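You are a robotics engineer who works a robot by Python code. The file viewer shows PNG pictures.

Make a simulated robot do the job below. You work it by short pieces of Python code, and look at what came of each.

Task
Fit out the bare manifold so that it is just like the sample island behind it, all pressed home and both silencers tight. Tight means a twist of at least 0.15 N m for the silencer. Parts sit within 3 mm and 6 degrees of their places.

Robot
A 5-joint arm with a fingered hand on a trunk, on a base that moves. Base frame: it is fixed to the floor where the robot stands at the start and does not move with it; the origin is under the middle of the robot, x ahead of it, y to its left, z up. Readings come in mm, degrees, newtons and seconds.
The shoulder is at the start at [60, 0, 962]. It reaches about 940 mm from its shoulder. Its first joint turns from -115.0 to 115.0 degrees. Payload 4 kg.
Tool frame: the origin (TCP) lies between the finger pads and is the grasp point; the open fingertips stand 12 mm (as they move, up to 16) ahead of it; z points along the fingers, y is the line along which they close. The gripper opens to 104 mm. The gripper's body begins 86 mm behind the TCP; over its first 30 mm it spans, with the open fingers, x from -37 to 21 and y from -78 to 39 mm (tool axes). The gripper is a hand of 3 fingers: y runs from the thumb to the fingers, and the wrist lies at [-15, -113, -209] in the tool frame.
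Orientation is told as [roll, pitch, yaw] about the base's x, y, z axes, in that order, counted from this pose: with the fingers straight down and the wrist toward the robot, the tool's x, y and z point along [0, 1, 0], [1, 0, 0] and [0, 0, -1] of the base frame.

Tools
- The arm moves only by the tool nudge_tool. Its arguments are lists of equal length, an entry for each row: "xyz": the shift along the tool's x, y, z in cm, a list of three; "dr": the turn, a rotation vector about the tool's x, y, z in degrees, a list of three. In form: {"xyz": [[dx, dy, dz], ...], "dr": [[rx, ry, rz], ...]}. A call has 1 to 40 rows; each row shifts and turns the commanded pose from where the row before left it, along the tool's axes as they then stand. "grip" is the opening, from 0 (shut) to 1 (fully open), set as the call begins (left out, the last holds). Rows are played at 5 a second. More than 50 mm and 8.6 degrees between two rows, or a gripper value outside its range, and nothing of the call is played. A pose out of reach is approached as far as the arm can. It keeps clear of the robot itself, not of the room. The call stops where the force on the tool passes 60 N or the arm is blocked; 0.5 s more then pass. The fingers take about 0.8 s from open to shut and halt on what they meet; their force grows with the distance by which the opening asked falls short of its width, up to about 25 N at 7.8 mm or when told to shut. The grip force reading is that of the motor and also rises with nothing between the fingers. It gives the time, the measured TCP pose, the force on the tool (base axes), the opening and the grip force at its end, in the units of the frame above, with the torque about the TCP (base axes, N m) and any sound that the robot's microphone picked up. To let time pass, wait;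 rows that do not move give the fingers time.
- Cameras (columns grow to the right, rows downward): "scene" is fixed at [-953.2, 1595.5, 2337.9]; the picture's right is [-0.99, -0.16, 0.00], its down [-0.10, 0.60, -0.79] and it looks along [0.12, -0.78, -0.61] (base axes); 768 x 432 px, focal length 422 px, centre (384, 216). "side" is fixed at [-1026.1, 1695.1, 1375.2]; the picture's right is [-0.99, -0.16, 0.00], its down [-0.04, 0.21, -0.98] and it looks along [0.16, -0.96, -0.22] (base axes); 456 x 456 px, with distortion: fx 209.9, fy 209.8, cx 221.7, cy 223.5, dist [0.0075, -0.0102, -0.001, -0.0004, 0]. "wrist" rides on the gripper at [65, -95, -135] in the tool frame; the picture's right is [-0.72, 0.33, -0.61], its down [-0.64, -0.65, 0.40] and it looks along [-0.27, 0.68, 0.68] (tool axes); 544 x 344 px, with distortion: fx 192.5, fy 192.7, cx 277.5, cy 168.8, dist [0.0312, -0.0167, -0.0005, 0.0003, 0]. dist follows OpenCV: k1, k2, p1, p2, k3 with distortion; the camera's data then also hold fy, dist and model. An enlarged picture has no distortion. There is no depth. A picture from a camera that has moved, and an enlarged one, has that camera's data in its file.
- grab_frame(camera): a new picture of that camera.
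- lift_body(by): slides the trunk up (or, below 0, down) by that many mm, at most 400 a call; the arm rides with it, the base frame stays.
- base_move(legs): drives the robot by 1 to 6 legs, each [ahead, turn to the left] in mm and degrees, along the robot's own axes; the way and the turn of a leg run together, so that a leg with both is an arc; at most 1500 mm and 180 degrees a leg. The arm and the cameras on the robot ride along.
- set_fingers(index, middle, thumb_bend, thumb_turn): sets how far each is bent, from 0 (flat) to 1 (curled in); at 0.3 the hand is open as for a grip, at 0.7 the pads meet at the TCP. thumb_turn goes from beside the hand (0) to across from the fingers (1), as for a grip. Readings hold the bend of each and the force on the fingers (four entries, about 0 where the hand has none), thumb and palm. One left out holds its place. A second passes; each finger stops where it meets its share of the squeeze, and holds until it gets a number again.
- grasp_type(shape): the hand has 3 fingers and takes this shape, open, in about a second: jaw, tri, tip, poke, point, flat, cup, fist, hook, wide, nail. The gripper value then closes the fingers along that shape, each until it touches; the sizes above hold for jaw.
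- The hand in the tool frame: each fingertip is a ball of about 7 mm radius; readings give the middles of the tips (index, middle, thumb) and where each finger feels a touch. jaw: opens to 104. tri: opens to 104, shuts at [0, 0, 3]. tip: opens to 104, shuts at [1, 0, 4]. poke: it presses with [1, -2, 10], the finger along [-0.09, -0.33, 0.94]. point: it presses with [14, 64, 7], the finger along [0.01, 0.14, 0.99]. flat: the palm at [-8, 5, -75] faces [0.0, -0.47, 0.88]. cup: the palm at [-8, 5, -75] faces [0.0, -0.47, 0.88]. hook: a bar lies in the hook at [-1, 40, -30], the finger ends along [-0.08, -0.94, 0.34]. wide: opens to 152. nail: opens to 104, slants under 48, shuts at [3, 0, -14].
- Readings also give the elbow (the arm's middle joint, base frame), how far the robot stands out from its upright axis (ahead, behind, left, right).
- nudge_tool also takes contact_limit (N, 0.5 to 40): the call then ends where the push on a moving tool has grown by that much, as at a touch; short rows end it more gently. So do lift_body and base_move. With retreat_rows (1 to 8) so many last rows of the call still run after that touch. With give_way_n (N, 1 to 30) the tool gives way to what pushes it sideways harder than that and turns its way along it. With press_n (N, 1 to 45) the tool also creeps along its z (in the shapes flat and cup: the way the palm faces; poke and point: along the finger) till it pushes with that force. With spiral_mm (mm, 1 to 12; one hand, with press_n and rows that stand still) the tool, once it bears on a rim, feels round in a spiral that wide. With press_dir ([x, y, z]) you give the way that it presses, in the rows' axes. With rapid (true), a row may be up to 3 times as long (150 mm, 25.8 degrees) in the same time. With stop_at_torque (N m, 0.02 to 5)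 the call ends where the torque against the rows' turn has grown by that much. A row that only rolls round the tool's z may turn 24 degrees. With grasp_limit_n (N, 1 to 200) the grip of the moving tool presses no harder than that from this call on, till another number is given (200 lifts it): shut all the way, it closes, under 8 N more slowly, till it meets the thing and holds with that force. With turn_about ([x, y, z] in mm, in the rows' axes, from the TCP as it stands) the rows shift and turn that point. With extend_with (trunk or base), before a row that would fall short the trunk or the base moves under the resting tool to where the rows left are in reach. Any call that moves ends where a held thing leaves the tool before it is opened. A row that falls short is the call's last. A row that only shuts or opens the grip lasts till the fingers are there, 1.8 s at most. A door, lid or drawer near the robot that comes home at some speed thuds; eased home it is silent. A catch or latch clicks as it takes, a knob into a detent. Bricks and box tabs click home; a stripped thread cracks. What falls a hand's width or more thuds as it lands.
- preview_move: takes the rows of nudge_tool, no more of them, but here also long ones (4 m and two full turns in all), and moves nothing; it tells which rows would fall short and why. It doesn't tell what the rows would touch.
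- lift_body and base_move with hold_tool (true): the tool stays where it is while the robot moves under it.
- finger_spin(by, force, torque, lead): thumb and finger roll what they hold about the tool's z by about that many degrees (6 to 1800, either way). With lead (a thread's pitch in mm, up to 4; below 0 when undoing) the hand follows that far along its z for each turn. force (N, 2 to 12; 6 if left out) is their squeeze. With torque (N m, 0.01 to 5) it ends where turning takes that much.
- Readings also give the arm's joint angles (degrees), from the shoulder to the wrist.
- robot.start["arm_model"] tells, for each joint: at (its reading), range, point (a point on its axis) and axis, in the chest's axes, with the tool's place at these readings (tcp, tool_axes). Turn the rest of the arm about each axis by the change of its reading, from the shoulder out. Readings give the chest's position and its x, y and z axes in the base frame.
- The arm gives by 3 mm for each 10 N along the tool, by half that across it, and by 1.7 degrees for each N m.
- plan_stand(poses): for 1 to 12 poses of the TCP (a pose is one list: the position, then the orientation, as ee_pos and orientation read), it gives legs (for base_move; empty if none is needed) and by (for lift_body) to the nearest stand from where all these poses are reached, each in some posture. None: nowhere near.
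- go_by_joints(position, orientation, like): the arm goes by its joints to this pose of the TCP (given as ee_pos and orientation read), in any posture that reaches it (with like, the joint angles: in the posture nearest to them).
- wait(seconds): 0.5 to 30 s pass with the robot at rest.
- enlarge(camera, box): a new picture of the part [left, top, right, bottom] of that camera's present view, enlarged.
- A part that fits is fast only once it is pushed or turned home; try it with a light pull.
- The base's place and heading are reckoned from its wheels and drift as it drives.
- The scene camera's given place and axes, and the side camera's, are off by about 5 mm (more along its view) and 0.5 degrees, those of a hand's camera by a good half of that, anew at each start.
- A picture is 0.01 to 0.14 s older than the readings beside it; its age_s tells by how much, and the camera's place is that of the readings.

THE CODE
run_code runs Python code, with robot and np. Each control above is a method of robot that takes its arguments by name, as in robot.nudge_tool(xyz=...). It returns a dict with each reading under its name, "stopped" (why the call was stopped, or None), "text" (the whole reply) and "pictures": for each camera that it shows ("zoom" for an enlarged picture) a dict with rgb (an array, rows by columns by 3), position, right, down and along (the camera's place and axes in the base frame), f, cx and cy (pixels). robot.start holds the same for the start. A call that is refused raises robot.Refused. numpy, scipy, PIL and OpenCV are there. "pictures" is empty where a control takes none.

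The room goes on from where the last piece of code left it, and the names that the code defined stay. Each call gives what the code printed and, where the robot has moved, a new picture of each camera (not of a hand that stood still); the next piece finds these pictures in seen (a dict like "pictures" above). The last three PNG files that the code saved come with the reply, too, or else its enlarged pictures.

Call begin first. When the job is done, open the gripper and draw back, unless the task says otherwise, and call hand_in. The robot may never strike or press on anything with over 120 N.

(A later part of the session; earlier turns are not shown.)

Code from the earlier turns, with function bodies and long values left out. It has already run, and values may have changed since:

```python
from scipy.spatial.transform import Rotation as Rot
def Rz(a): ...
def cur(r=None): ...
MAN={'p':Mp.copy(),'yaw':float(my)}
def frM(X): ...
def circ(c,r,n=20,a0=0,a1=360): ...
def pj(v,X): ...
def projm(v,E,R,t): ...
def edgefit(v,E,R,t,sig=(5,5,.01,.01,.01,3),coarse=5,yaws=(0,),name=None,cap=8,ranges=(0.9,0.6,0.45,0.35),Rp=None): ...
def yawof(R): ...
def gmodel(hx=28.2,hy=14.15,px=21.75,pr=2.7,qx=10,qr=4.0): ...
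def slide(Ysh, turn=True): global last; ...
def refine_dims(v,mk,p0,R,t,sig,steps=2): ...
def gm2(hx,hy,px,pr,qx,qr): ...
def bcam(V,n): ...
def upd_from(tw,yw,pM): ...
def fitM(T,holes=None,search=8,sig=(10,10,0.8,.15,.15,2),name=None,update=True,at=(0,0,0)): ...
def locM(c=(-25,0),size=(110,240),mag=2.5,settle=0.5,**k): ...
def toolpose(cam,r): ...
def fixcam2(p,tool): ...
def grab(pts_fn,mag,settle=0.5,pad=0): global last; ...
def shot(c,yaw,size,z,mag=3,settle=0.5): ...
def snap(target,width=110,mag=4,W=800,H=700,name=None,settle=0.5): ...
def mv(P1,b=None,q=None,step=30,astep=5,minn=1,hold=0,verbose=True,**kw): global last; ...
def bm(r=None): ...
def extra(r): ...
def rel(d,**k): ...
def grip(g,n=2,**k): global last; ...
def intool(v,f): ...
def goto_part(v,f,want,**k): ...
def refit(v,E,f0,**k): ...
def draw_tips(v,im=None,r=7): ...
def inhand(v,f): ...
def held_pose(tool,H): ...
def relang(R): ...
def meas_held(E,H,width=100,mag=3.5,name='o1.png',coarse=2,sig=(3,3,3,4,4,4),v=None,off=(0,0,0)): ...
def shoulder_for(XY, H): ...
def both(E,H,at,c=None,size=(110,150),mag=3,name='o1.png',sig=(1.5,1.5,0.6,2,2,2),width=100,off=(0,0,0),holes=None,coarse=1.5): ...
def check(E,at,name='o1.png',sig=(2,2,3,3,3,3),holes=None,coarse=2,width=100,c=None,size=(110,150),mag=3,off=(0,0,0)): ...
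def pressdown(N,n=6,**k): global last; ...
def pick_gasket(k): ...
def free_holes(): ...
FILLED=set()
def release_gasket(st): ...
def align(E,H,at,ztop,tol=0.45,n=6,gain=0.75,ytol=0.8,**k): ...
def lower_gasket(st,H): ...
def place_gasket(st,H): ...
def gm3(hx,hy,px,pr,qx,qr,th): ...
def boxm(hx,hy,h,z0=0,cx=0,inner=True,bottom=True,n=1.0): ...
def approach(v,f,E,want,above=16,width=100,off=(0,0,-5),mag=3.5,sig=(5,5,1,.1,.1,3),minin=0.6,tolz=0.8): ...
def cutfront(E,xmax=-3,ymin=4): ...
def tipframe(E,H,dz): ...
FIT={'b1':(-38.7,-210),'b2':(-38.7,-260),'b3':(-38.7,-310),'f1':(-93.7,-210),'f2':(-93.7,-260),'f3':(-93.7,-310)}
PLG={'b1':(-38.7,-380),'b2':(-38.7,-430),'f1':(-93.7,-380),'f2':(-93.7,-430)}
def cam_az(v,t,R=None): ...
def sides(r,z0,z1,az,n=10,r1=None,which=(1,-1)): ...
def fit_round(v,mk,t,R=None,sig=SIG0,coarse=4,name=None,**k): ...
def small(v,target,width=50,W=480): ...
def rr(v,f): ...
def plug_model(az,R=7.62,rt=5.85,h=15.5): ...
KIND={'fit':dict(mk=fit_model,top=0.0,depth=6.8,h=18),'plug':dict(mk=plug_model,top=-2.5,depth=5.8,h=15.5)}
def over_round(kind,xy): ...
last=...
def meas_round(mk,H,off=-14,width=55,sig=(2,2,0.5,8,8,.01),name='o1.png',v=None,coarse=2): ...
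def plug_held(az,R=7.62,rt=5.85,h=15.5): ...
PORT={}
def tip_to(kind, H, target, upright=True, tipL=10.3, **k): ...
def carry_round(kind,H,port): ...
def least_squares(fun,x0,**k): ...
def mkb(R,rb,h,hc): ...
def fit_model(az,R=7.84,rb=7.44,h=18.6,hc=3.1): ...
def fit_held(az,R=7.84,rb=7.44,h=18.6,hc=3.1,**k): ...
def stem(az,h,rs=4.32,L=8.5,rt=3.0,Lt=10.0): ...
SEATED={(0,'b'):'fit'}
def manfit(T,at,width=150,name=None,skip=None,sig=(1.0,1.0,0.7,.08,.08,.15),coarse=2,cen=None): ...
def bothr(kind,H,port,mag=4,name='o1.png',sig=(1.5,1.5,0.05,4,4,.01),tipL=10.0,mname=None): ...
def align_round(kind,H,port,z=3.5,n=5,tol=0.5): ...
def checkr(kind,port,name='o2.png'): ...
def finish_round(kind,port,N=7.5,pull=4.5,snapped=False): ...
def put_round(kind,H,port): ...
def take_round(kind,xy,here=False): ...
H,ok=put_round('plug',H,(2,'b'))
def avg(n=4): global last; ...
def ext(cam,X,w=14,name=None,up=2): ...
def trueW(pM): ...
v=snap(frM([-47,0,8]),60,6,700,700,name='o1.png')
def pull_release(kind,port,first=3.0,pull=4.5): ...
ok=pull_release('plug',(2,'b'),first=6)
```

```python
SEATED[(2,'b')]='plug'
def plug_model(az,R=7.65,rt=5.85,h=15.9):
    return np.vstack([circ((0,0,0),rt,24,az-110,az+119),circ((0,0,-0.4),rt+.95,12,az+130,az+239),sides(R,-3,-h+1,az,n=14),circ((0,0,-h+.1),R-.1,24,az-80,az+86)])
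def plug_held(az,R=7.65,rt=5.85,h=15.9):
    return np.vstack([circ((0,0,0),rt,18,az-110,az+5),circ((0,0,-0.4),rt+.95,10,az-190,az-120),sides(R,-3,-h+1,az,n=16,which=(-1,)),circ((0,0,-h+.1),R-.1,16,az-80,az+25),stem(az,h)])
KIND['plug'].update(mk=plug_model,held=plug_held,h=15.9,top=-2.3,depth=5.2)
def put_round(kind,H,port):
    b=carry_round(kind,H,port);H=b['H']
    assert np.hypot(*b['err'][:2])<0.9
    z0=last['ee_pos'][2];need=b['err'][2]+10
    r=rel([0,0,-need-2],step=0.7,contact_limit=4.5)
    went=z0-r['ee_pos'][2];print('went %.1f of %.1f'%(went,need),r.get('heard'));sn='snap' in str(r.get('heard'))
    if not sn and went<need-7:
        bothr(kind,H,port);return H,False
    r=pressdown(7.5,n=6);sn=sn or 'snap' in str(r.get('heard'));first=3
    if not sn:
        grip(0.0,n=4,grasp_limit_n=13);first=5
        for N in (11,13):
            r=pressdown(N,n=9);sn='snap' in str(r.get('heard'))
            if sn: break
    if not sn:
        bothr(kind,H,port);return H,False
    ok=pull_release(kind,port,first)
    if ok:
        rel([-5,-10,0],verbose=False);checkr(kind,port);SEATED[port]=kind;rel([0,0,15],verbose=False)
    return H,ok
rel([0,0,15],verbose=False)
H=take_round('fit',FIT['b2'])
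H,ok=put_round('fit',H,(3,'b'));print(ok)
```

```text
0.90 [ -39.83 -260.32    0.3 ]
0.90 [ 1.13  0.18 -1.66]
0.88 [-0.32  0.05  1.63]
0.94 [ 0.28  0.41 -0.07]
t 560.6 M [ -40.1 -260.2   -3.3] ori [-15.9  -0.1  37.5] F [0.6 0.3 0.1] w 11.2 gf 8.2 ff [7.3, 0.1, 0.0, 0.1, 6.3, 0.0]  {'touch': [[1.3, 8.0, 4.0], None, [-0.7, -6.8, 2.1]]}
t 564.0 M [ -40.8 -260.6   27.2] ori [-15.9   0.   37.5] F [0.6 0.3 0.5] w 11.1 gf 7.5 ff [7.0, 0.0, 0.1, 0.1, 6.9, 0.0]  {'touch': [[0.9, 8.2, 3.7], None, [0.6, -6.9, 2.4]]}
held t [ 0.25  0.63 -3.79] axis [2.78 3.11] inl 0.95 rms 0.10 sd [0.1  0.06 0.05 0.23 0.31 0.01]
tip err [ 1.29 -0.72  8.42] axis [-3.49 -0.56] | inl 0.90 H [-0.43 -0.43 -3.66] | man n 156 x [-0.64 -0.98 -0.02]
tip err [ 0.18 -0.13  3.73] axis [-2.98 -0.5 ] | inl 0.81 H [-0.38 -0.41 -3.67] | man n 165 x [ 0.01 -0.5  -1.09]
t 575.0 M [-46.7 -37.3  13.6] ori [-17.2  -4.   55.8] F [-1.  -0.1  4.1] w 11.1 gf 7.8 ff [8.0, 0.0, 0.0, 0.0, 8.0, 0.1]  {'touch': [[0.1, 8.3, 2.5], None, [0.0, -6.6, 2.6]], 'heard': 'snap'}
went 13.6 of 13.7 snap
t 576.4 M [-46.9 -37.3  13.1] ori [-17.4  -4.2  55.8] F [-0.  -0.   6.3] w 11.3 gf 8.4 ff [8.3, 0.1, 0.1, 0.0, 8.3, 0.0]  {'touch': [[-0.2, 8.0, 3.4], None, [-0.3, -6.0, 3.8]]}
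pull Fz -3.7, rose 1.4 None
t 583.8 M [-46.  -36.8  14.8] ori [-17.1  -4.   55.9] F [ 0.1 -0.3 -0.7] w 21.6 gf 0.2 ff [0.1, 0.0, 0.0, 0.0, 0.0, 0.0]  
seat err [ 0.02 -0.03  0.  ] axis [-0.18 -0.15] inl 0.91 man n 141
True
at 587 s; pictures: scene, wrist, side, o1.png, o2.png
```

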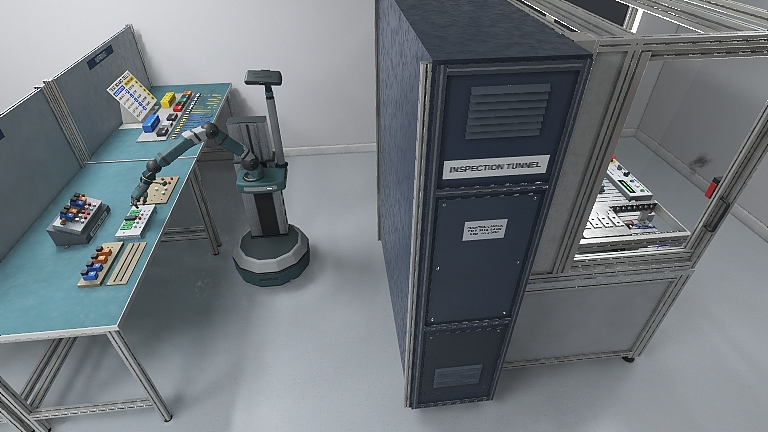

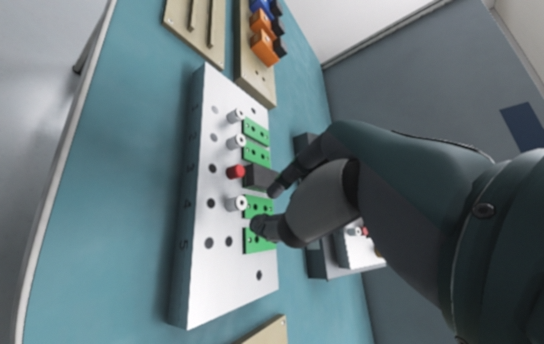

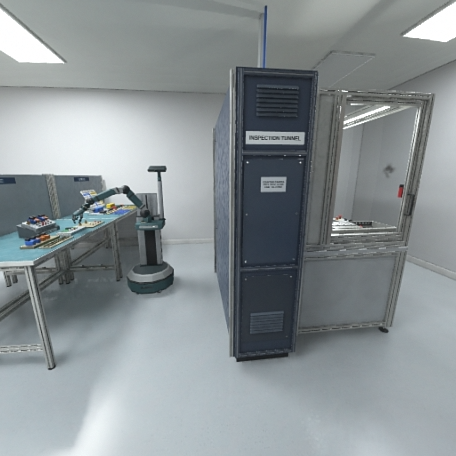

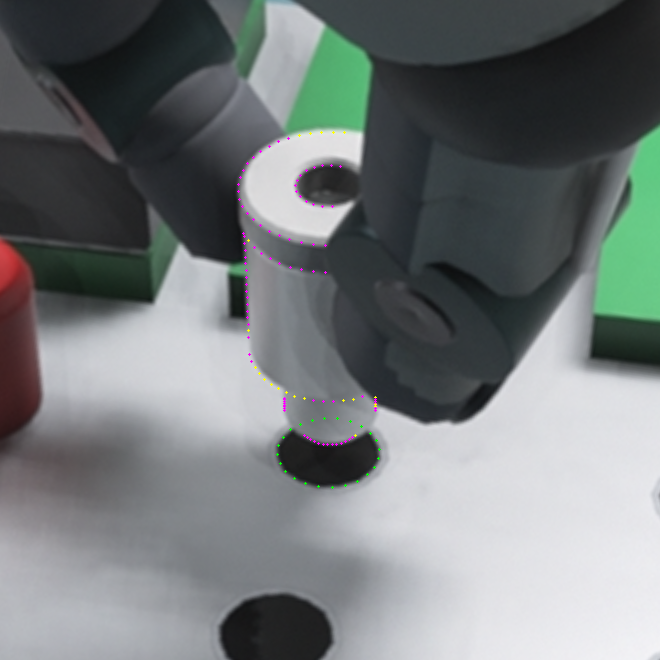

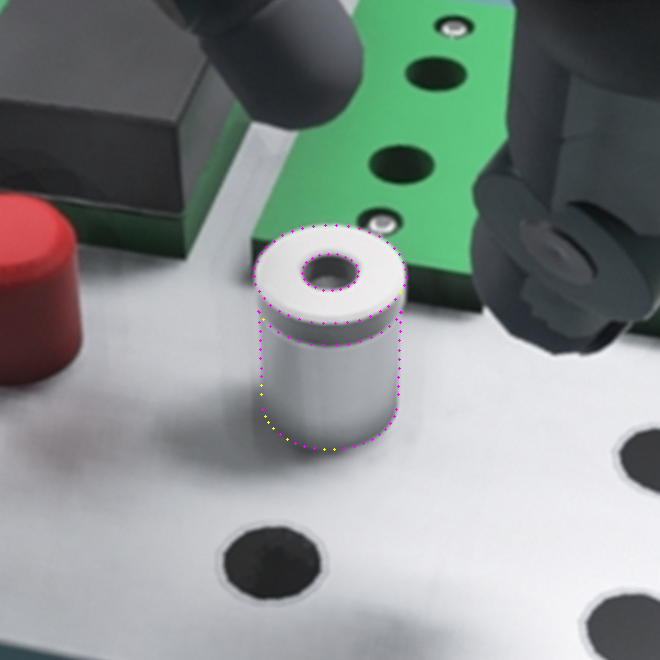

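```python
H=take_round('plug',PLG['f1'])
H,ok=put_round('plug',H,(4,'b'));print(ok)
```

```text
1.00 [ -93.79 -380.83   -2.3 ]
1.00 [ 0.07 -1.28 -1.15]
1.00 [-0.95  1.01  0.82]
0.98 [ 0.93 -0.14 -0.95]
1.00 [-0.59  0.8   1.37]
0.99 [-0.4   0.14  0.46]
t 601.0 M [ -93.5 -379.    -3.9] ori [-15.9  -0.2  26.4] F [ 0.4  0.1 -0. ] w 11.5 gf 8.0 ff [7.0, 0.0, 0.1, 0.1, 6.5, 0.0]  {'touch': [[0.1, 6.8, 3.0], None, [-1.0, -7.1, 2.6]]}
t 604.4 M [ -95.7 -379.6   26.3] ori [-16.   -0.1  26.3] F [-0.2  0.3  0.1] w 11.0 gf 8.1 ff [6.6, 0.0, 0.1, 0.1, 6.3, 0.1]  {'touch': [[1.5, 6.7, 4.0], None, [-0.4, -8.0, 3.2]]}
held t [-0.3  -0.91 -1.42] axis [ 0.35 -0.58] inl 0.90 rms 0.10 sd [0.15 0.07 0.05 0.27 0.46 0.01]
tip err [-0.12 -0.71  7.15] axis [-0.39 -0.88] | inl 0.72 H [-1.16 -0.82 -1.18] | man n 151 x [ 0.33 -1.18 -0.55]
tip err [-0.65 -0.67  3.86] axis [ 0.43 -0.73] | inl 0.67 H [-0.96 -1.07 -1.24] | man n 144 x [ 0.39 -0.38 -0.33]
tip err [0.49 0.16 3.71] axis [ 0.42 -0.52] | inl 0.71 H [-0.92 -1.02 -1.25] | man n 144 x [-0.3  -0.46 -0.49]
tip err [0.63 0.13 3.75] axis [ 0.5  -0.37] | inl 0.71 H [-1.02 -0.91 -1.22] | man n 145 x [-0.32 -0.47 -0.53]
tip err [ 1.02 -0.03  3.72] axis [0.85 0.32] | inl 0.71 H [-1.35 -0.46 -1.14] | man n 143 x [-0.33 -0.47 -0.5 ]
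Traceback (most recent call last):
  File "code73", line 2, in <module>
    H,ok=put_round('plug',H,(4,'b'));print(ok)
         ~~~~~~~~~^^^^^^^^^^^^^^^^^^
  File "code72", line 10, in put_round
    assert np.hypot(*b['err'][:2])<0.9
           ^^^^^^^^^^^^^^^^^^^^^^^^^^^
AssertionError
at 614 s; pictures: scene, wrist, side, o1.png
```

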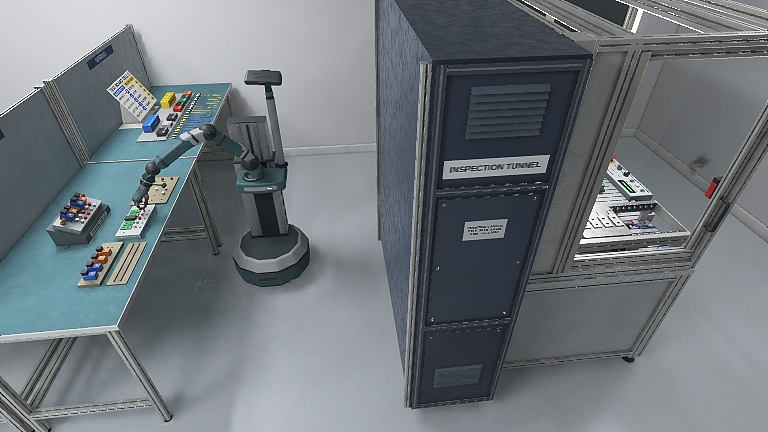

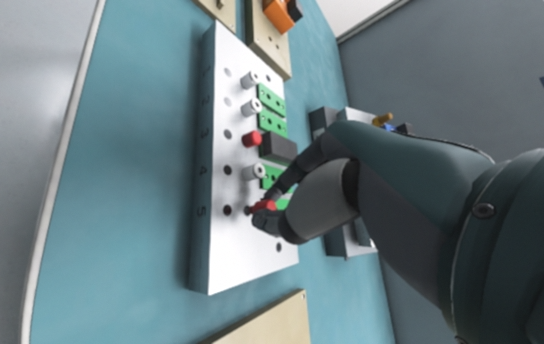

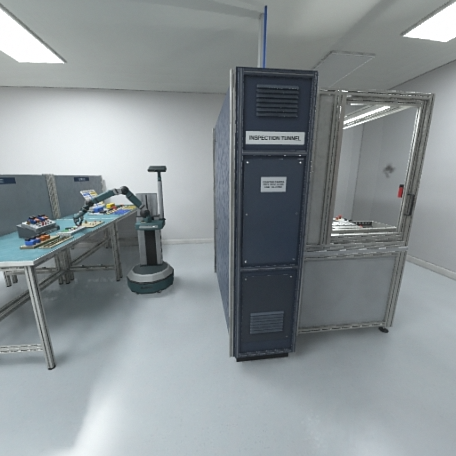

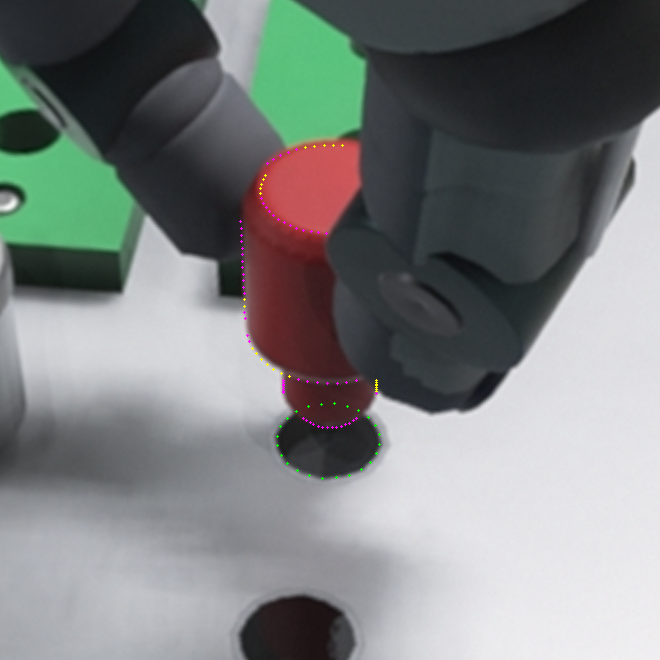

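```python
def align_round(kind,H,port,z=3.5,n=6,tol=0.6):
    for i in range(n):
        b=bothr(kind,H,port);H=b['H'];e=b['err']-[0,0,z]
        assert b['f']['inl']>0.5 and b['m']['n']>40
        if np.hypot(e[0],e[1])<tol and abs(e[2])<1.8: break
        if i<n-1: rel(-e*0.9,verbose=False,hold=1)
    return b
def insert_round(kind,b,port):
    H=b['H']
    assert np.hypot(*b['err'][:2])<0.9
    z0=last['ee_pos'][2];need=b['err'][2]+10
    r=rel([0,0,-need-2],step=0.7,contact_limit=4.5)
    went=z0-r['ee_pos'][2];print('went %.1f of %.1f'%(went,need),r.get('heard'));sn='snap' in str(r.get('heard'))
    if not sn and went<need-7:
        bothr(kind,H,port);return H,False
    r=pressdown(7.5,n=6);sn=sn or 'snap' in str(r.get('heard'));first=3
    if not sn:
        grip(0.0,n=4,grasp_limit_n=13);first=5
        for N in (11,13):
            r=pressdown(N,n=9);sn='snap' in str(r.get('heard'))
            if sn: break
    if not sn:
        bothr(kind,H,port);return H,False
    ok=pull_release(kind,port,first)
    if ok:
        rel([-5,-10,0],verbose=False);checkr(kind,port);SEATED[port]=kind;rel([0,0,15],verbose=False)
    return H,ok
def put_round(kind,H,port): return insert_round(kind,carry_round(kind,H,port),port)
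rel([-0.6,0,0],hold=1,verbose=False)
H,ok=insert_round('plug',align_round('plug',H,(4,'b')),(4,'b'));print(ok)
```

```text
tip err [0.24 0.19 3.64] axis [0.61 0.4 ] | inl 0.71 H [-1.35 -0.5  -1.13] | man n 145 x [-0.05 -1.03 -0.02]
t 618.8 M [-47.3 -73.1  19.4] ori [-15.7  -0.1  53.1] F [0.3 0.1 1.4] w 12.0 gf 8.2 ff [7.6, 0.0, 0.0, 0.0, 7.2, 0.0] STOP stopped in row 16: the force on the tool changed by as much as was asked; the commanded pose now lies on the row's line, as far al {'touch': [[0.5, 7.4, 4.4], None, [-0.7, -8.1, 2.3]], 'stopped in row 16': "the force on the tool changed by as much as was asked; the commanded pose now lies on the row's line, as far along as the tool got"}
went 9.0 of 13.6 None
t 620.3 M [-48.  -72.5  16.9] ori [-15.9  -0.2  53.1] F [-0.1  0.2  5.7] w 12.1 gf 7.8 ff [8.4, 0.0, 0.0, 0.0, 8.1, 0.0]  {'touch': [[0.2, 6.9, 4.8], None, [0.1, -7.9, 3.4]]}
t 621.2 M [-48.  -72.5  16.9] ori [-15.9  -0.2  53.1] F [-0.1  0.6  6.9] w 11.1 gf 13.0 ff [11.9, 0.0, 0.1, 0.0, 11.7, 0.0]  {'touch': [[0.7, 6.9, 3.3], None, [0.3, -8.4, 3.7]]}
t 623.2 M [-47.6 -73.   14.6] ori [-15.9  -0.3  53.1] F [-0.6  0.3  9.3] w 11.8 gf 13.1 ff [13.3, 0.0, 0.0, 0.0, 13.8, 0.0]  {'touch': [[-0.2, 6.7, 3.4], None, [-0.9, -8.0, 2.9]]}
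t 625.3 M [-46.5 -72.8  10.9] ori [-15.8  -0.4  53.1] F [-0.1 -0.3 10.9] w 11.5 gf 12.6 ff [13.9, 0.1, 0.0, 0.0, 13.2, 0.1]  {'touch': [[1.0, 7.9, 5.1], None, [0.2, -8.0, 3.4]], 'heard': 'snap'}
pull Fz -6.0, rose 3.0 None
t 635.6 M [-46.8 -72.7  13.7] ori [-15.7   0.1  53.1] F [ 0.1 -0.7 -0.9] w 21.0 gf 0.0 ff [0.0, 0.1, 0.1, 0.0, 0.0, 0.1]  
seat err [-0.06  0.23 -0.27] axis [-0.79 -0.05] inl 0.84 man n 128
True
at 639 s; pictures: scene, wrist, side, o1.png, o2.png
```

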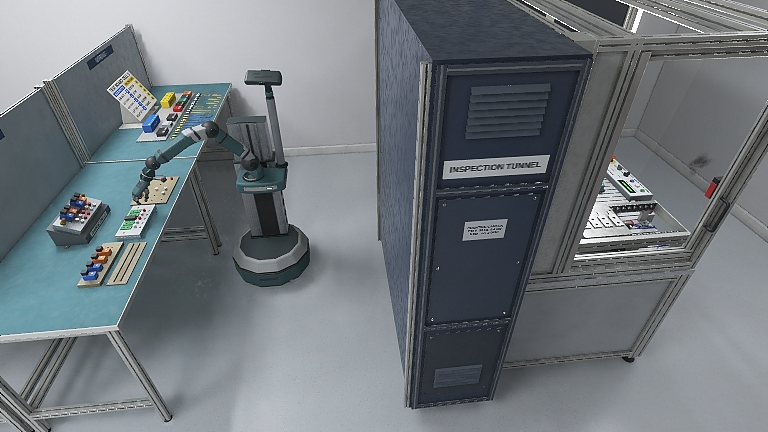

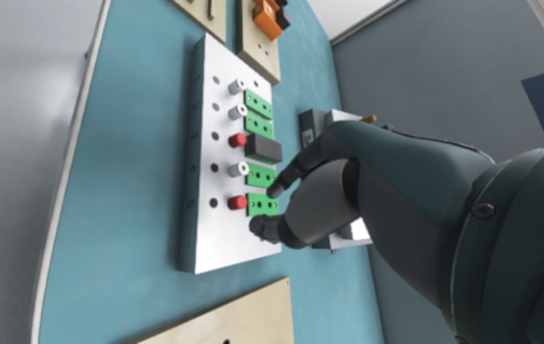

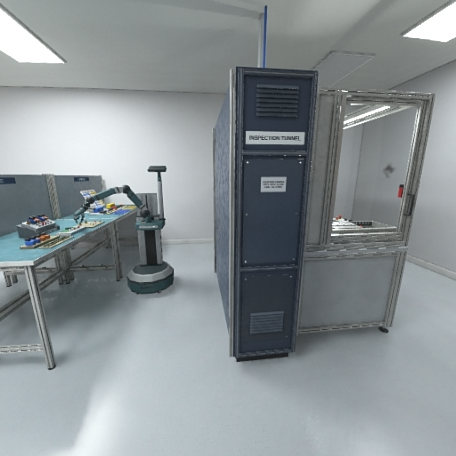

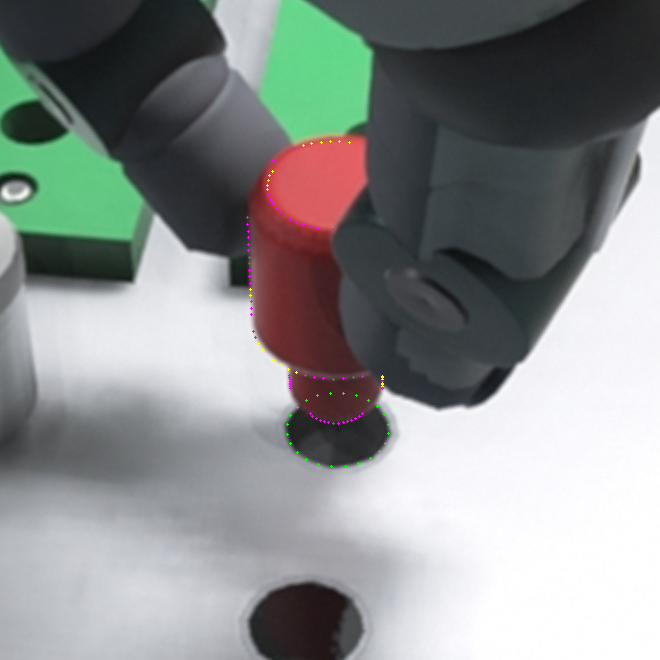

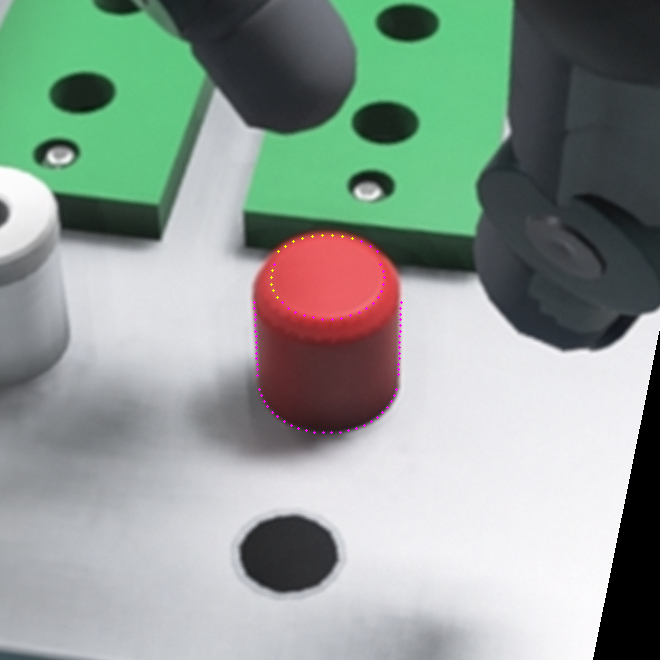

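```python
H=take_round('fit',FIT['f2'])
H,ok=put_round('fit',H,(0,'f'));print(ok)
```

```text
0.90 [ -95.27 -259.54    0.3 ]
0.91 [0.49 0.52 0.83]
0.87 [-0.37  0.05  0.29]
t 648.9 M [ -95.8 -259.3   -2.6] ori [-15.6  -0.3  38.9] F [1.3 1.3 0.1] w 7.3 gf 7.7 ff [8.5, 0.0, 0.0, 0.0, 6.3, 0.0]  {'touch': [[0.4, 6.7, 4.9], None, [-1.4, -8.8, 1.5]]}
t 652.5 M [ -95.1 -259.5   26.3] ori [-15.6  -0.2  38.9] F [-0.4 -1.2  0.8] w 8.0 gf 3.7 ff [3.3, 0.0, 0.1, 0.0, 3.4, 0.0]  {'touch': [[-0.3, 4.9, 4.6], None, [-0.9, -9.9, 1.2]]}
Traceback (most recent call last):
  File "code75", line 1, in <module>
    H=take_round('fit',FIT['f2'])
  File "code65", line 11, in take_round
    r=rel([0,0,22],step=4);assert last['gripper_width']>4 and last['finger forces'][0]>4
                                  ^^^^^^^^^^^^^^^^^^^^^^^^^^^^^^^^^^^^^^^^^^^^^^^^^^^^^^
AssertionError
at 652 s; pictures: scene, wrist, side, o1.png
```

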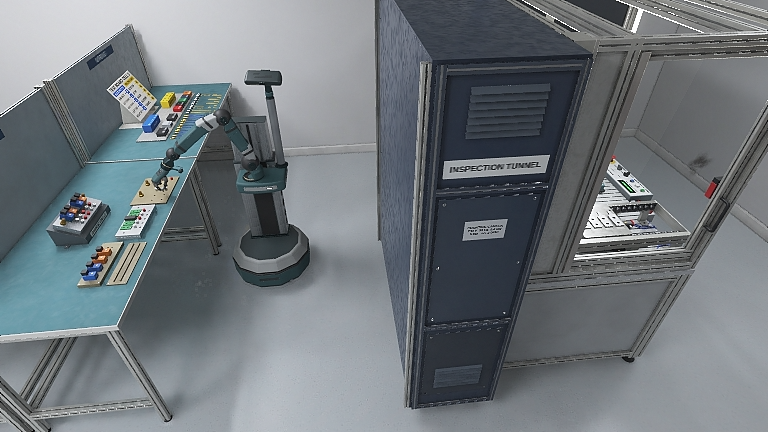

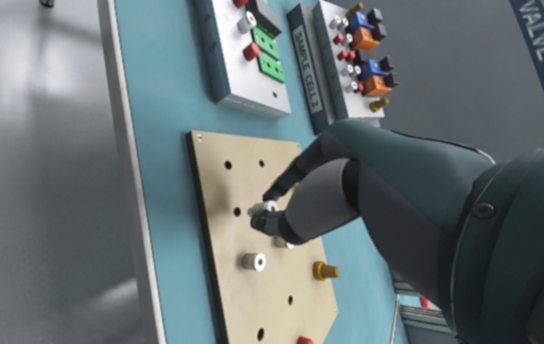

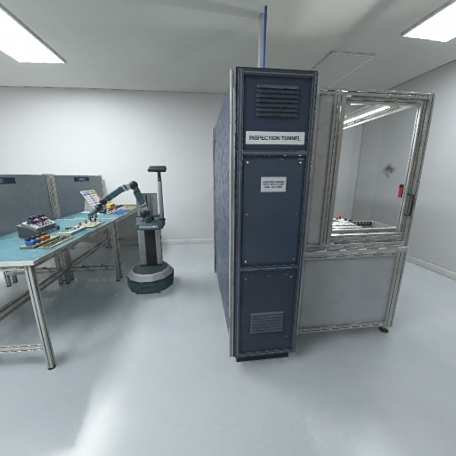

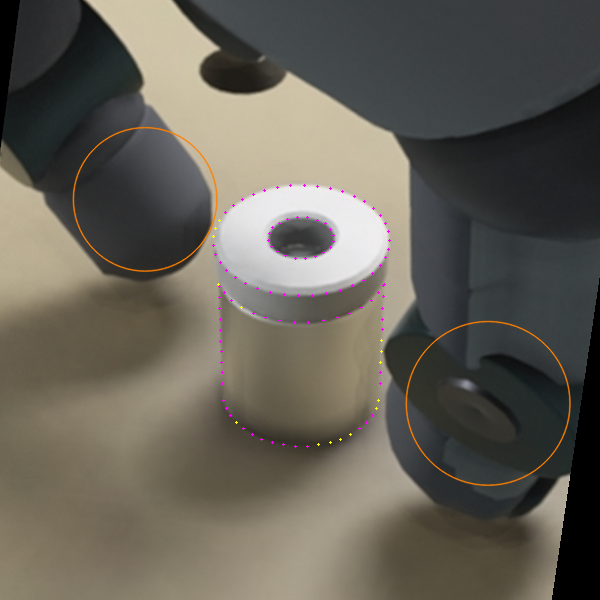

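```python
avg(3);print(last['fingertips'],last['gripper_width'],last['grip_force'])
R=cur()[1];H=dict(t=np.array([-0.5,-0.5,-3.7]),R=R.T@Rz(MAN['yaw'])@Rot.from_rotvec(np.radians(8)*(Rz(39)@[0,1,0])).as_matrix())
for i in range(2): v,f,H=meas_round(fit_held,H,sig=(2.5,2.5,0.3,8,8,.01),coarse=3,v=v if i else None)
```

```text
F [ 0.24  0.12 -0.18] M [-0.007, -0.001, 0.02] ff [3.3  0.03 0.   0.   3.43 0.  ] touch [[0.3, 5.1, 5.0], [nan, nan, nan], [0.0, -9.9, 1.9]] pos [ -95.05 -259.56   25.94]
[[0.6, 9.8, 5.3], [-9.1, -3.7, -54.7], [1.6, -16.6, 3.7]] 8.0 3.6
held t [-2.1  -2.75 -3.28] axis [ 1.51 -0.26] inl 0.90 rms 0.09 sd [0.34 0.07 0.28 0.24 0.33 0.01]
held t [-2.08 -2.8  -3.34] axis [ 1.49 -0.25] inl 0.91 rms 0.09 sd [0.34 0.06 0.28 0.23 0.33 0.01]
at 654 s; pictures: scene, wrist, side, o1.png
```

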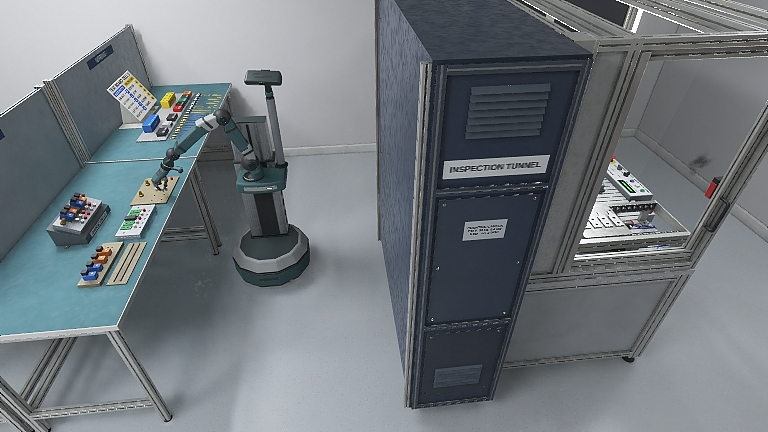

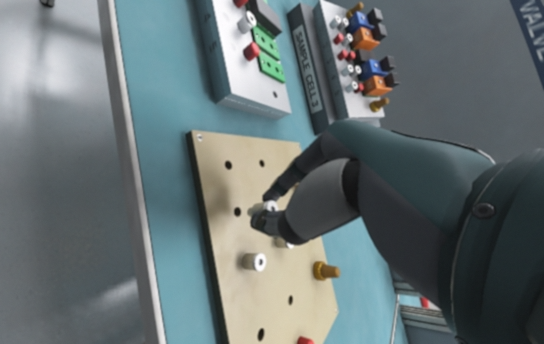

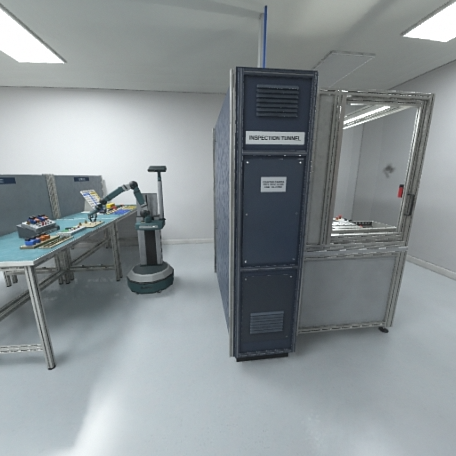

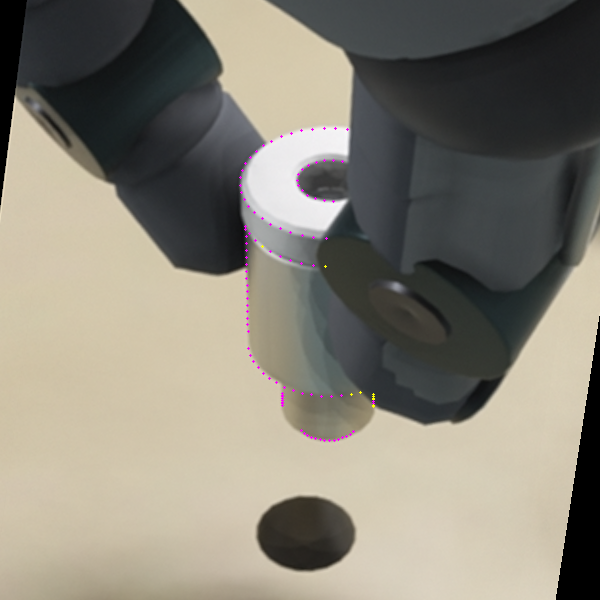

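```python
grip(0.0,n=5,grasp_limit_n=10)
v,f,H=meas_round(fit_held,H,sig=(2.5,2.5,0.2,6,6,.01),coarse=3)
assert f['inl']>0.7 and last['finger forces'][0]>3
H,ok=put_round('fit',H,(0,'f'));print(ok)
```

```text
t 655.6 M [ -95.1 -259.6   25.9] ori [-15.6  -0.2  38.9] F [-0.1 -0.1  0. ] w 9.2 gf 4.1 ff [4.0, 0.0, 0.1, 0.0, 4.3, 0.0]  {'touch': [[0.0, 5.2, 5.2], None, [-0.3, -9.2, 2.5]]}
held t [-2.34 -2.01 -3.31] axis [3.33 1.25] inl 0.89 rms 0.09 sd [0.25 0.06 0.19 0.24 0.34 0.01]
tip err [-0.97  0.1   7.82] axis [0.23 0.07] | inl 0.78 H [-2.75 -1.64 -3.16] | man n 115 x [-0.38 -0.28 -0.02]
tip err [ 0.69 -0.01  4.17] axis [0.57 0.02] | inl 0.78 H [-2.75 -1.64 -3.17] | man n 120 x [-0.14 -0.64 -0.97]
tip err [-0.17  0.21  2.96] axis [ 0.38 -0.08] | inl 0.81 H [-2.72 -1.66 -3.18] | man n 120 x [-0.51 -1.35 -0.74]
t 668.2 M [-70.3  78.2  15. ] ori [-16.9  -3.6  63.9] F [-0.7 -1.  -0.3] w 9.4 gf 7.3 ff [5.3, 0.0, 0.0, 0.0, 6.6, 0.0]  {'touch': [[0.3, 5.3, 4.7], None, [-0.2, -8.2, 2.4]]}
went 11.7 of 13.0 None
t 669.8 M [-70.9  77.4  12.4] ori [-17.   -3.8  64. ] F [-1.8 -1.8  5.4] w 9.9 gf 10.5 ff [9.5, 0.0, 0.0, 0.1, 11.1, 0.1]  {'touch': [[0.6, 4.8, 3.7], None, [0.2, -10.1, 3.2]], 'heard': 'snap'}
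pull Fz -4.2, rose 1.9 None
t 677.9 M [-71.8  76.7  14.7] ori [-16.9  -3.7  63.9] F [-0.2 -0.4 -0.9] w 22.8 gf 0.1 ff [0.1, 0.0, 0.0, 0.0, 0.0, 0.1]  
seat err [ 0.02 -0.01 -0.02] axis [-0.01 -0.11] inl 0.97 man n 117
True
at 681 s; pictures: scene, wrist, side, o1.png, o2.png
```

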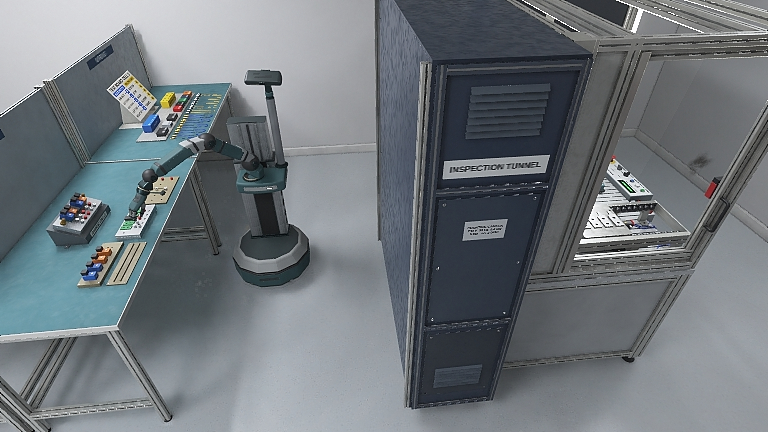

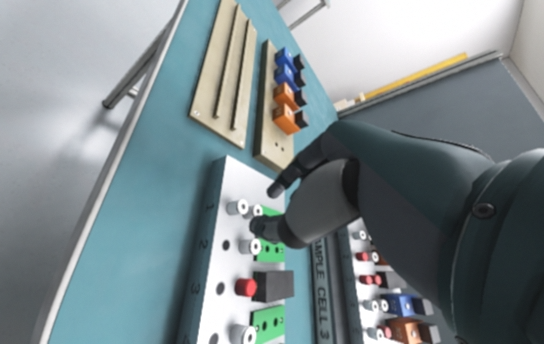

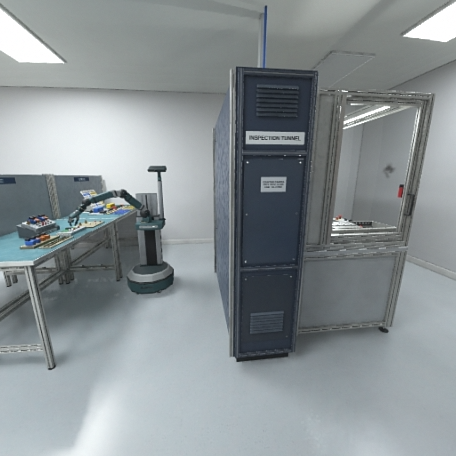

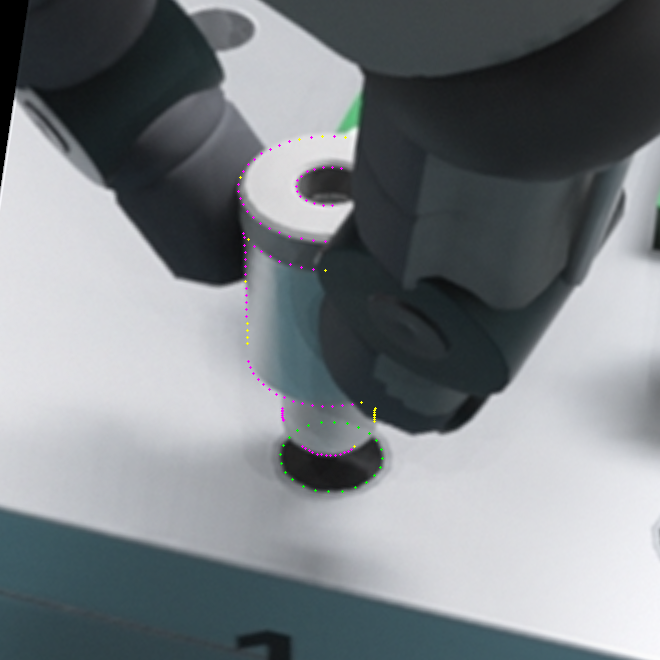

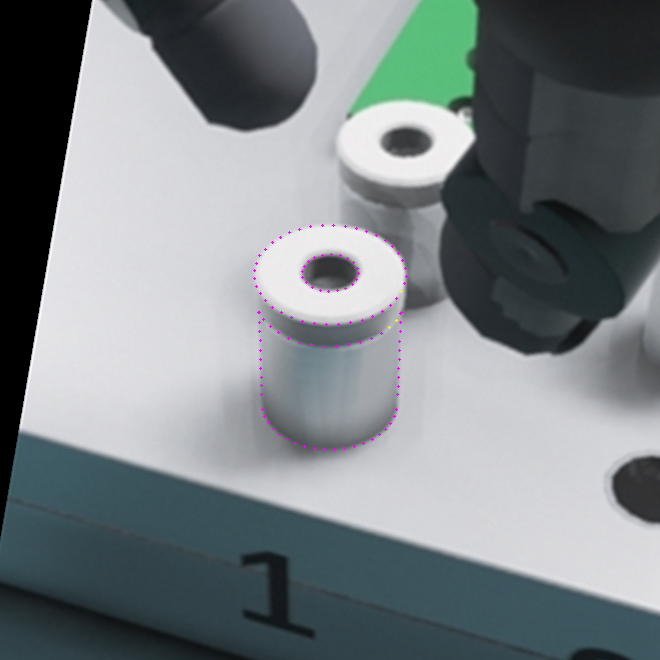

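```python
def take_round(kind,xy):
    K=KIND[kind];v,f=over_round(kind,xy);H=inhand(v,f)
    grip(0.0,n=10,grasp_limit_n=8)
    ff=last['finger forces'];assert ff[0]>3 and ff[4]>3 and last['gripper_width']>4
    r=rel([0,0,8],step=1,contact_limit=6,verbose=False);assert not r['stopped']
    r=rel([0,0,22],step=4);assert last['gripper_width']>4 and last['finger forces'][0]>2.5
    v,f,H=meas_round(K['held'],H,sig=(2.5,2.5,0.05,6,6,.01),coarse=3)
    assert f['inl']>0.55
    return H
H=take_round('plug',PLG['b2'])
H,ok=put_round('plug',H,(1,'f'));print(ok)
```

```text
1.00 [ -39.79 -429.27   -2.3 ]
1.00 [-0.27 -0.14  0.91]
0.94 [ 0.15  0.2  -0.34]
t 693.1 M [ -38.9 -429.9   -4.2] ori [-15.7  -0.3  20.5] F [0.1 0.1 0.1] w 11.6 gf 8.3 ff [7.4, 0.0, 0.0, 0.0, 7.1, 0.1]  {'touch': [[0.3, 7.6, 4.3], None, [-1.7, -7.2, 2.9]]}
t 696.5 M [ -38.5 -430.4   25.7] ori [-15.8  -0.2  20.4] F [ 0.5 -0.6  0.6] w 11.6 gf 8.0 ff [7.1, 0.1, 0.0, 0.0, 7.1, 0.0]  {'touch': [[-0.9, 7.7, 4.0], None, [-1.4, -6.3, 3.0]]}
held t [-0.96  0.19 -1.88] axis [1.35 0.6 ] inl 0.96 rms 0.10 sd [0.13 0.07 0.05 0.25 0.41 0.01]
tip err [ 1.46 -1.8   6.79] axis [-1.5   2.46] | inl 0.80 H [-0.99  0.59 -1.86] | man n 107 x [-0.    0.02 -0.77]
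tip err [ 0.3  -0.02  3.96] axis [-1.78  2.68] | inl 0.70 H [-1.    0.62 -1.86] | man n 100 x [-0.79 -0.2  -0.19]
t 708.5 M [-72.7  38.   17.9] ori [-16.2  -1.5  61.7] F [-0.1  0.8  1.7] w 12.7 gf 7.9 ff [7.1, 0.0, 0.1, 0.1, 7.5, 0.1] STOP stopped in row 18: the force on the tool changed by as much as was asked; the commanded pose now lies on the row's line, as far al {'touch': [[-1.2, 6.9, 4.1], None, [-0.3, -7.9, 3.1]], 'stopped in row 18': "the force on the tool changed by as much as was asked; the commanded pose now lies on the row's line, as far along as the tool got"}
went 9.8 of 14.0 None
t 710.0 M [-72.4  38.7  16.8] ori [-16.3  -1.7  61.8] F [-0.6 -0.7  5.2] w 13.1 gf 8.1 ff [7.7, 0.1, 0.0, 0.0, 8.5, 0.0]  {'touch': [[0.1, 5.9, 4.3], None, [0.3, -8.0, 3.0]]}
t 710.8 M [-72.3  38.8  16.8] ori [-16.3  -1.9  61.7] F [-0.4 -0.3  6.6] w 11.9 gf 13.4 ff [11.6, 0.0, 0.0, 0.0, 12.7, 0.1]  {'touch': [[-0.2, 6.1, 4.2], None, [-0.4, -7.8, 2.9]]}
t 712.8 M [-72.3  38.2  14.6] ori [-16.4  -1.9  61.8] F [-0.8 -0.6  9.7] w 12.2 gf 12.4 ff [12.2, 0.0, 0.1, 0.0, 13.6, 0.0]  {'touch': [[-0.1, 7.1, 4.3], None, [-0.1, -7.8, 3.4]]}
t 714.9 M [-71.7  37.9  13.1] ori [-16.3  -1.8  61.8] F [-0.7 -1.5 11.5] w 12.4 gf 13.1 ff [11.6, 0.0, 0.0, 0.0, 14.8, 0.1]  {'touch': [[0.1, 7.3, 2.9], None, [0.6, -8.8, 4.3]], 'heard': 'snap'}
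pull Fz -4.4, rose 1.0 None
t 723.7 M [-70.6  38.4  14.4] ori [-16.3  -1.5  61.7] F [-0.4 -0.1 -0.9] w 22.6 gf 0.0 ff [0.0, 0.0, 0.0, 0.0, 0.1, 0.1]  
seat err [-0.09  0.25  0.23] axis [-0.88 -0.3 ] inl 0.86 man n 120
True
at 727 s; pictures: scene, wrist, side, o1.png, o2.png
```

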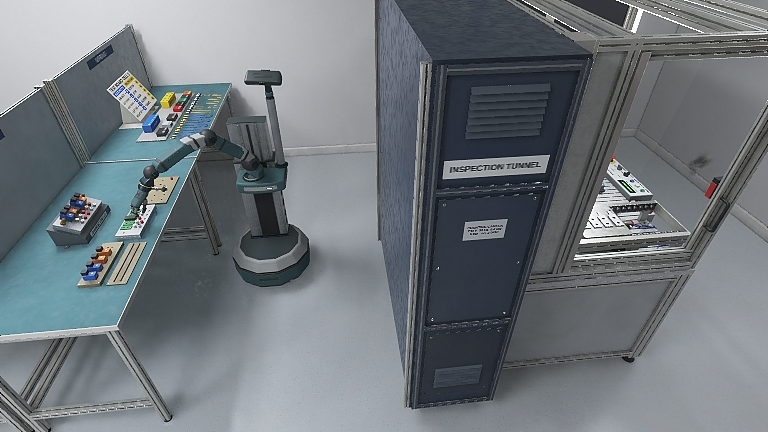

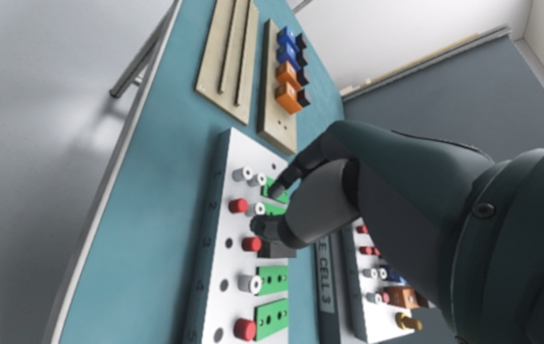

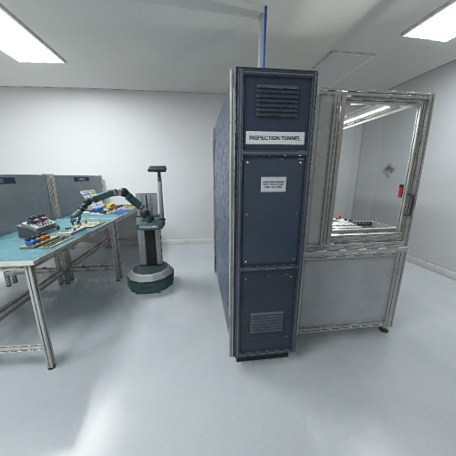

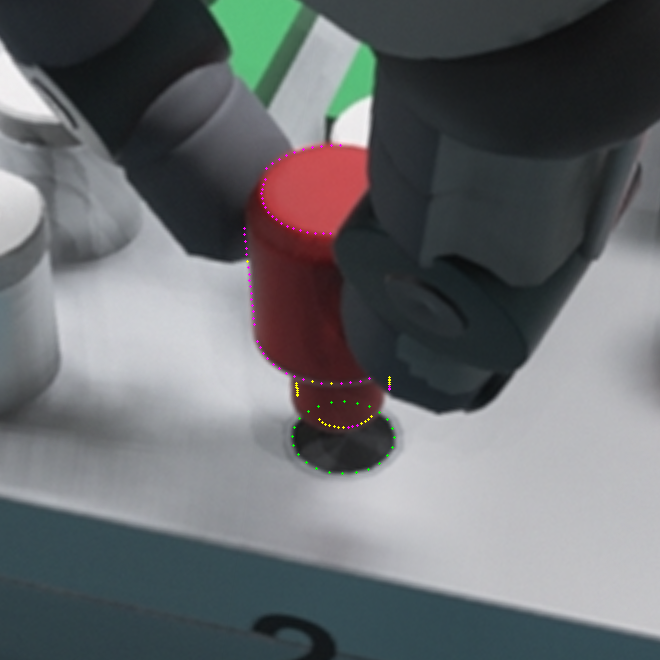

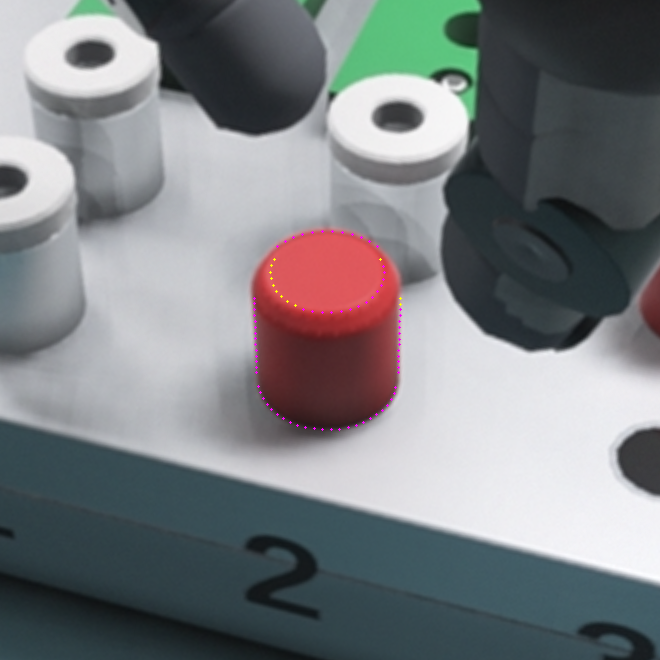

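```python
H=take_round('plug',PLG['f2'])
H,ok=put_round('plug',H,(2,'f'));print(ok)
```

```text
1.00 [ -94.77 -429.17   -2.3 ]
1.00 [-0.25  0.05  0.2 ]
0.99 [ 0.23 -0.91  0.2 ]
0.99 [-0.31  0.14  0.59]
t 739.6 M [ -94.9 -428.9   -3.5] ori [-16.   -0.1  20.8] F [0.8 0.3 0.1] w 12.0 gf 7.8 ff [8.0, 0.0, 0.1, 0.0, 6.9, 0.0]  {'touch': [[-0.2, 7.1, 3.5], None, [-0.6, -8.5, 1.9]]}
t 743.1 M [ -95.4 -430.    26.3] ori [-16.    0.   20.8] F [-0.5 -0.7 -0.1] w 12.1 gf 8.4 ff [7.4, 0.0, 0.0, 0.0, 7.4, 0.1]  {'touch': [[0.6, 5.5, 3.8], None, [-0.9, -9.8, 3.0]]}
held t [-1.46 -1.29 -0.93] axis [-0.7 -0.4] inl 0.93 rms 0.10 sd [0.14 0.07 0.05 0.26 0.44 0.01]
tip err [ 1.2  -1.13  7.12] axis [-1.32 -0.28] | inl 0.72 H [-1.65 -1.73 -0.87] | man n 125 x [-0.75  0.22 -0.22]
tip err [-1.    0.01  3.81] axis [-0.2  -0.15] | inl 0.78 H [-1.64 -1.76 -0.88] | man n 117 x [ 0.18 -0.47 -0.85]
tip err [ 0.06 -0.12  3.75] axis [-0.05  0.02] | inl 0.79 H [-1.64 -1.68 -0.88] | man n 120 x [-0.28 -0.42 -0.64]
t 755.5 M [-71.2   3.   19. ] ori [-15.5   0.7  59.5] F [-0.3 -0.8  1.8] w 11.0 gf 7.8 ff [6.9, 0.0, 0.0, 0.0, 7.3, 0.1] STOP stopped in row 18: the force on the tool changed by as much as was asked; the commanded pose now lies on the row's line, as far al {'touch': [[0.2, 7.0, 4.4], None, [-0.4, -8.1, 2.7]], 'stopped in row 18': "the force on the tool changed by as much as was asked; the commanded pose now lies on the row's line, as far along as the tool got"}
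went 8.9 of 13.7 None
t 756.8 M [-72.4   1.3  18.4] ori [-15.6   0.6  59.5] F [-0.7  0.1  5.3] w 11.3 gf 8.4 ff [7.5, 0.1, 0.0, 0.0, 8.0, 0.0]  {'touch': [[-0.2, 6.8, 4.4], None, [-1.1, -8.4, 3.3]]}
t 757.7 M [-72.4   1.4  18.5] ori [-15.6   0.6  59.5] F [-0.5  0.1  6.5] w 9.5 gf 13.3 ff [12.0, 0.0, 0.0, 0.0, 12.6, 0.1]  {'touch': [[-0.5, 7.4, 4.2], None, [0.0, -8.3, 3.1]]}
t 759.9 M [-70.5   1.9  15.2] ori [-15.6   0.6  59.5] F [-0.7  0.1  9.1] w 9.0 gf 13.0 ff [11.7, 0.1, 0.0, 0.0, 12.9, 0.0]  {'touch': [[0.2, 7.2, 3.4], None, [0.8, -7.2, 3.2]]}
t 762.2 M [-71.5   2.7  12.2] ori [-15.5   0.6  59.5] F [-0.9 -1.2 11.3] w 9.7 gf 12.9 ff [11.3, 0.1, 0.1, 0.0, 14.6, 0.1]  {'touch': [[1.5, 5.6, 4.2], None, [0.3, -8.7, 3.0]], 'heard': 'snap'}
pull Fz -5.6, rose 3.1 None
t 774.1 M [-71.7   3.5  14.9] ori [-15.5   0.9  59.5] F [-0.5 -0.2 -0.3] w 22.2 gf 0.0 ff [0.1, 0.1, 0.0, 0.0, 0.1, 0.0]  
seat err [-0.08  0.3   0.45] axis [-0.09  0.28] inl 0.88 man n 109
True
at 777 s; pictures: scene, wrist, side, o1.png, o2.png
```

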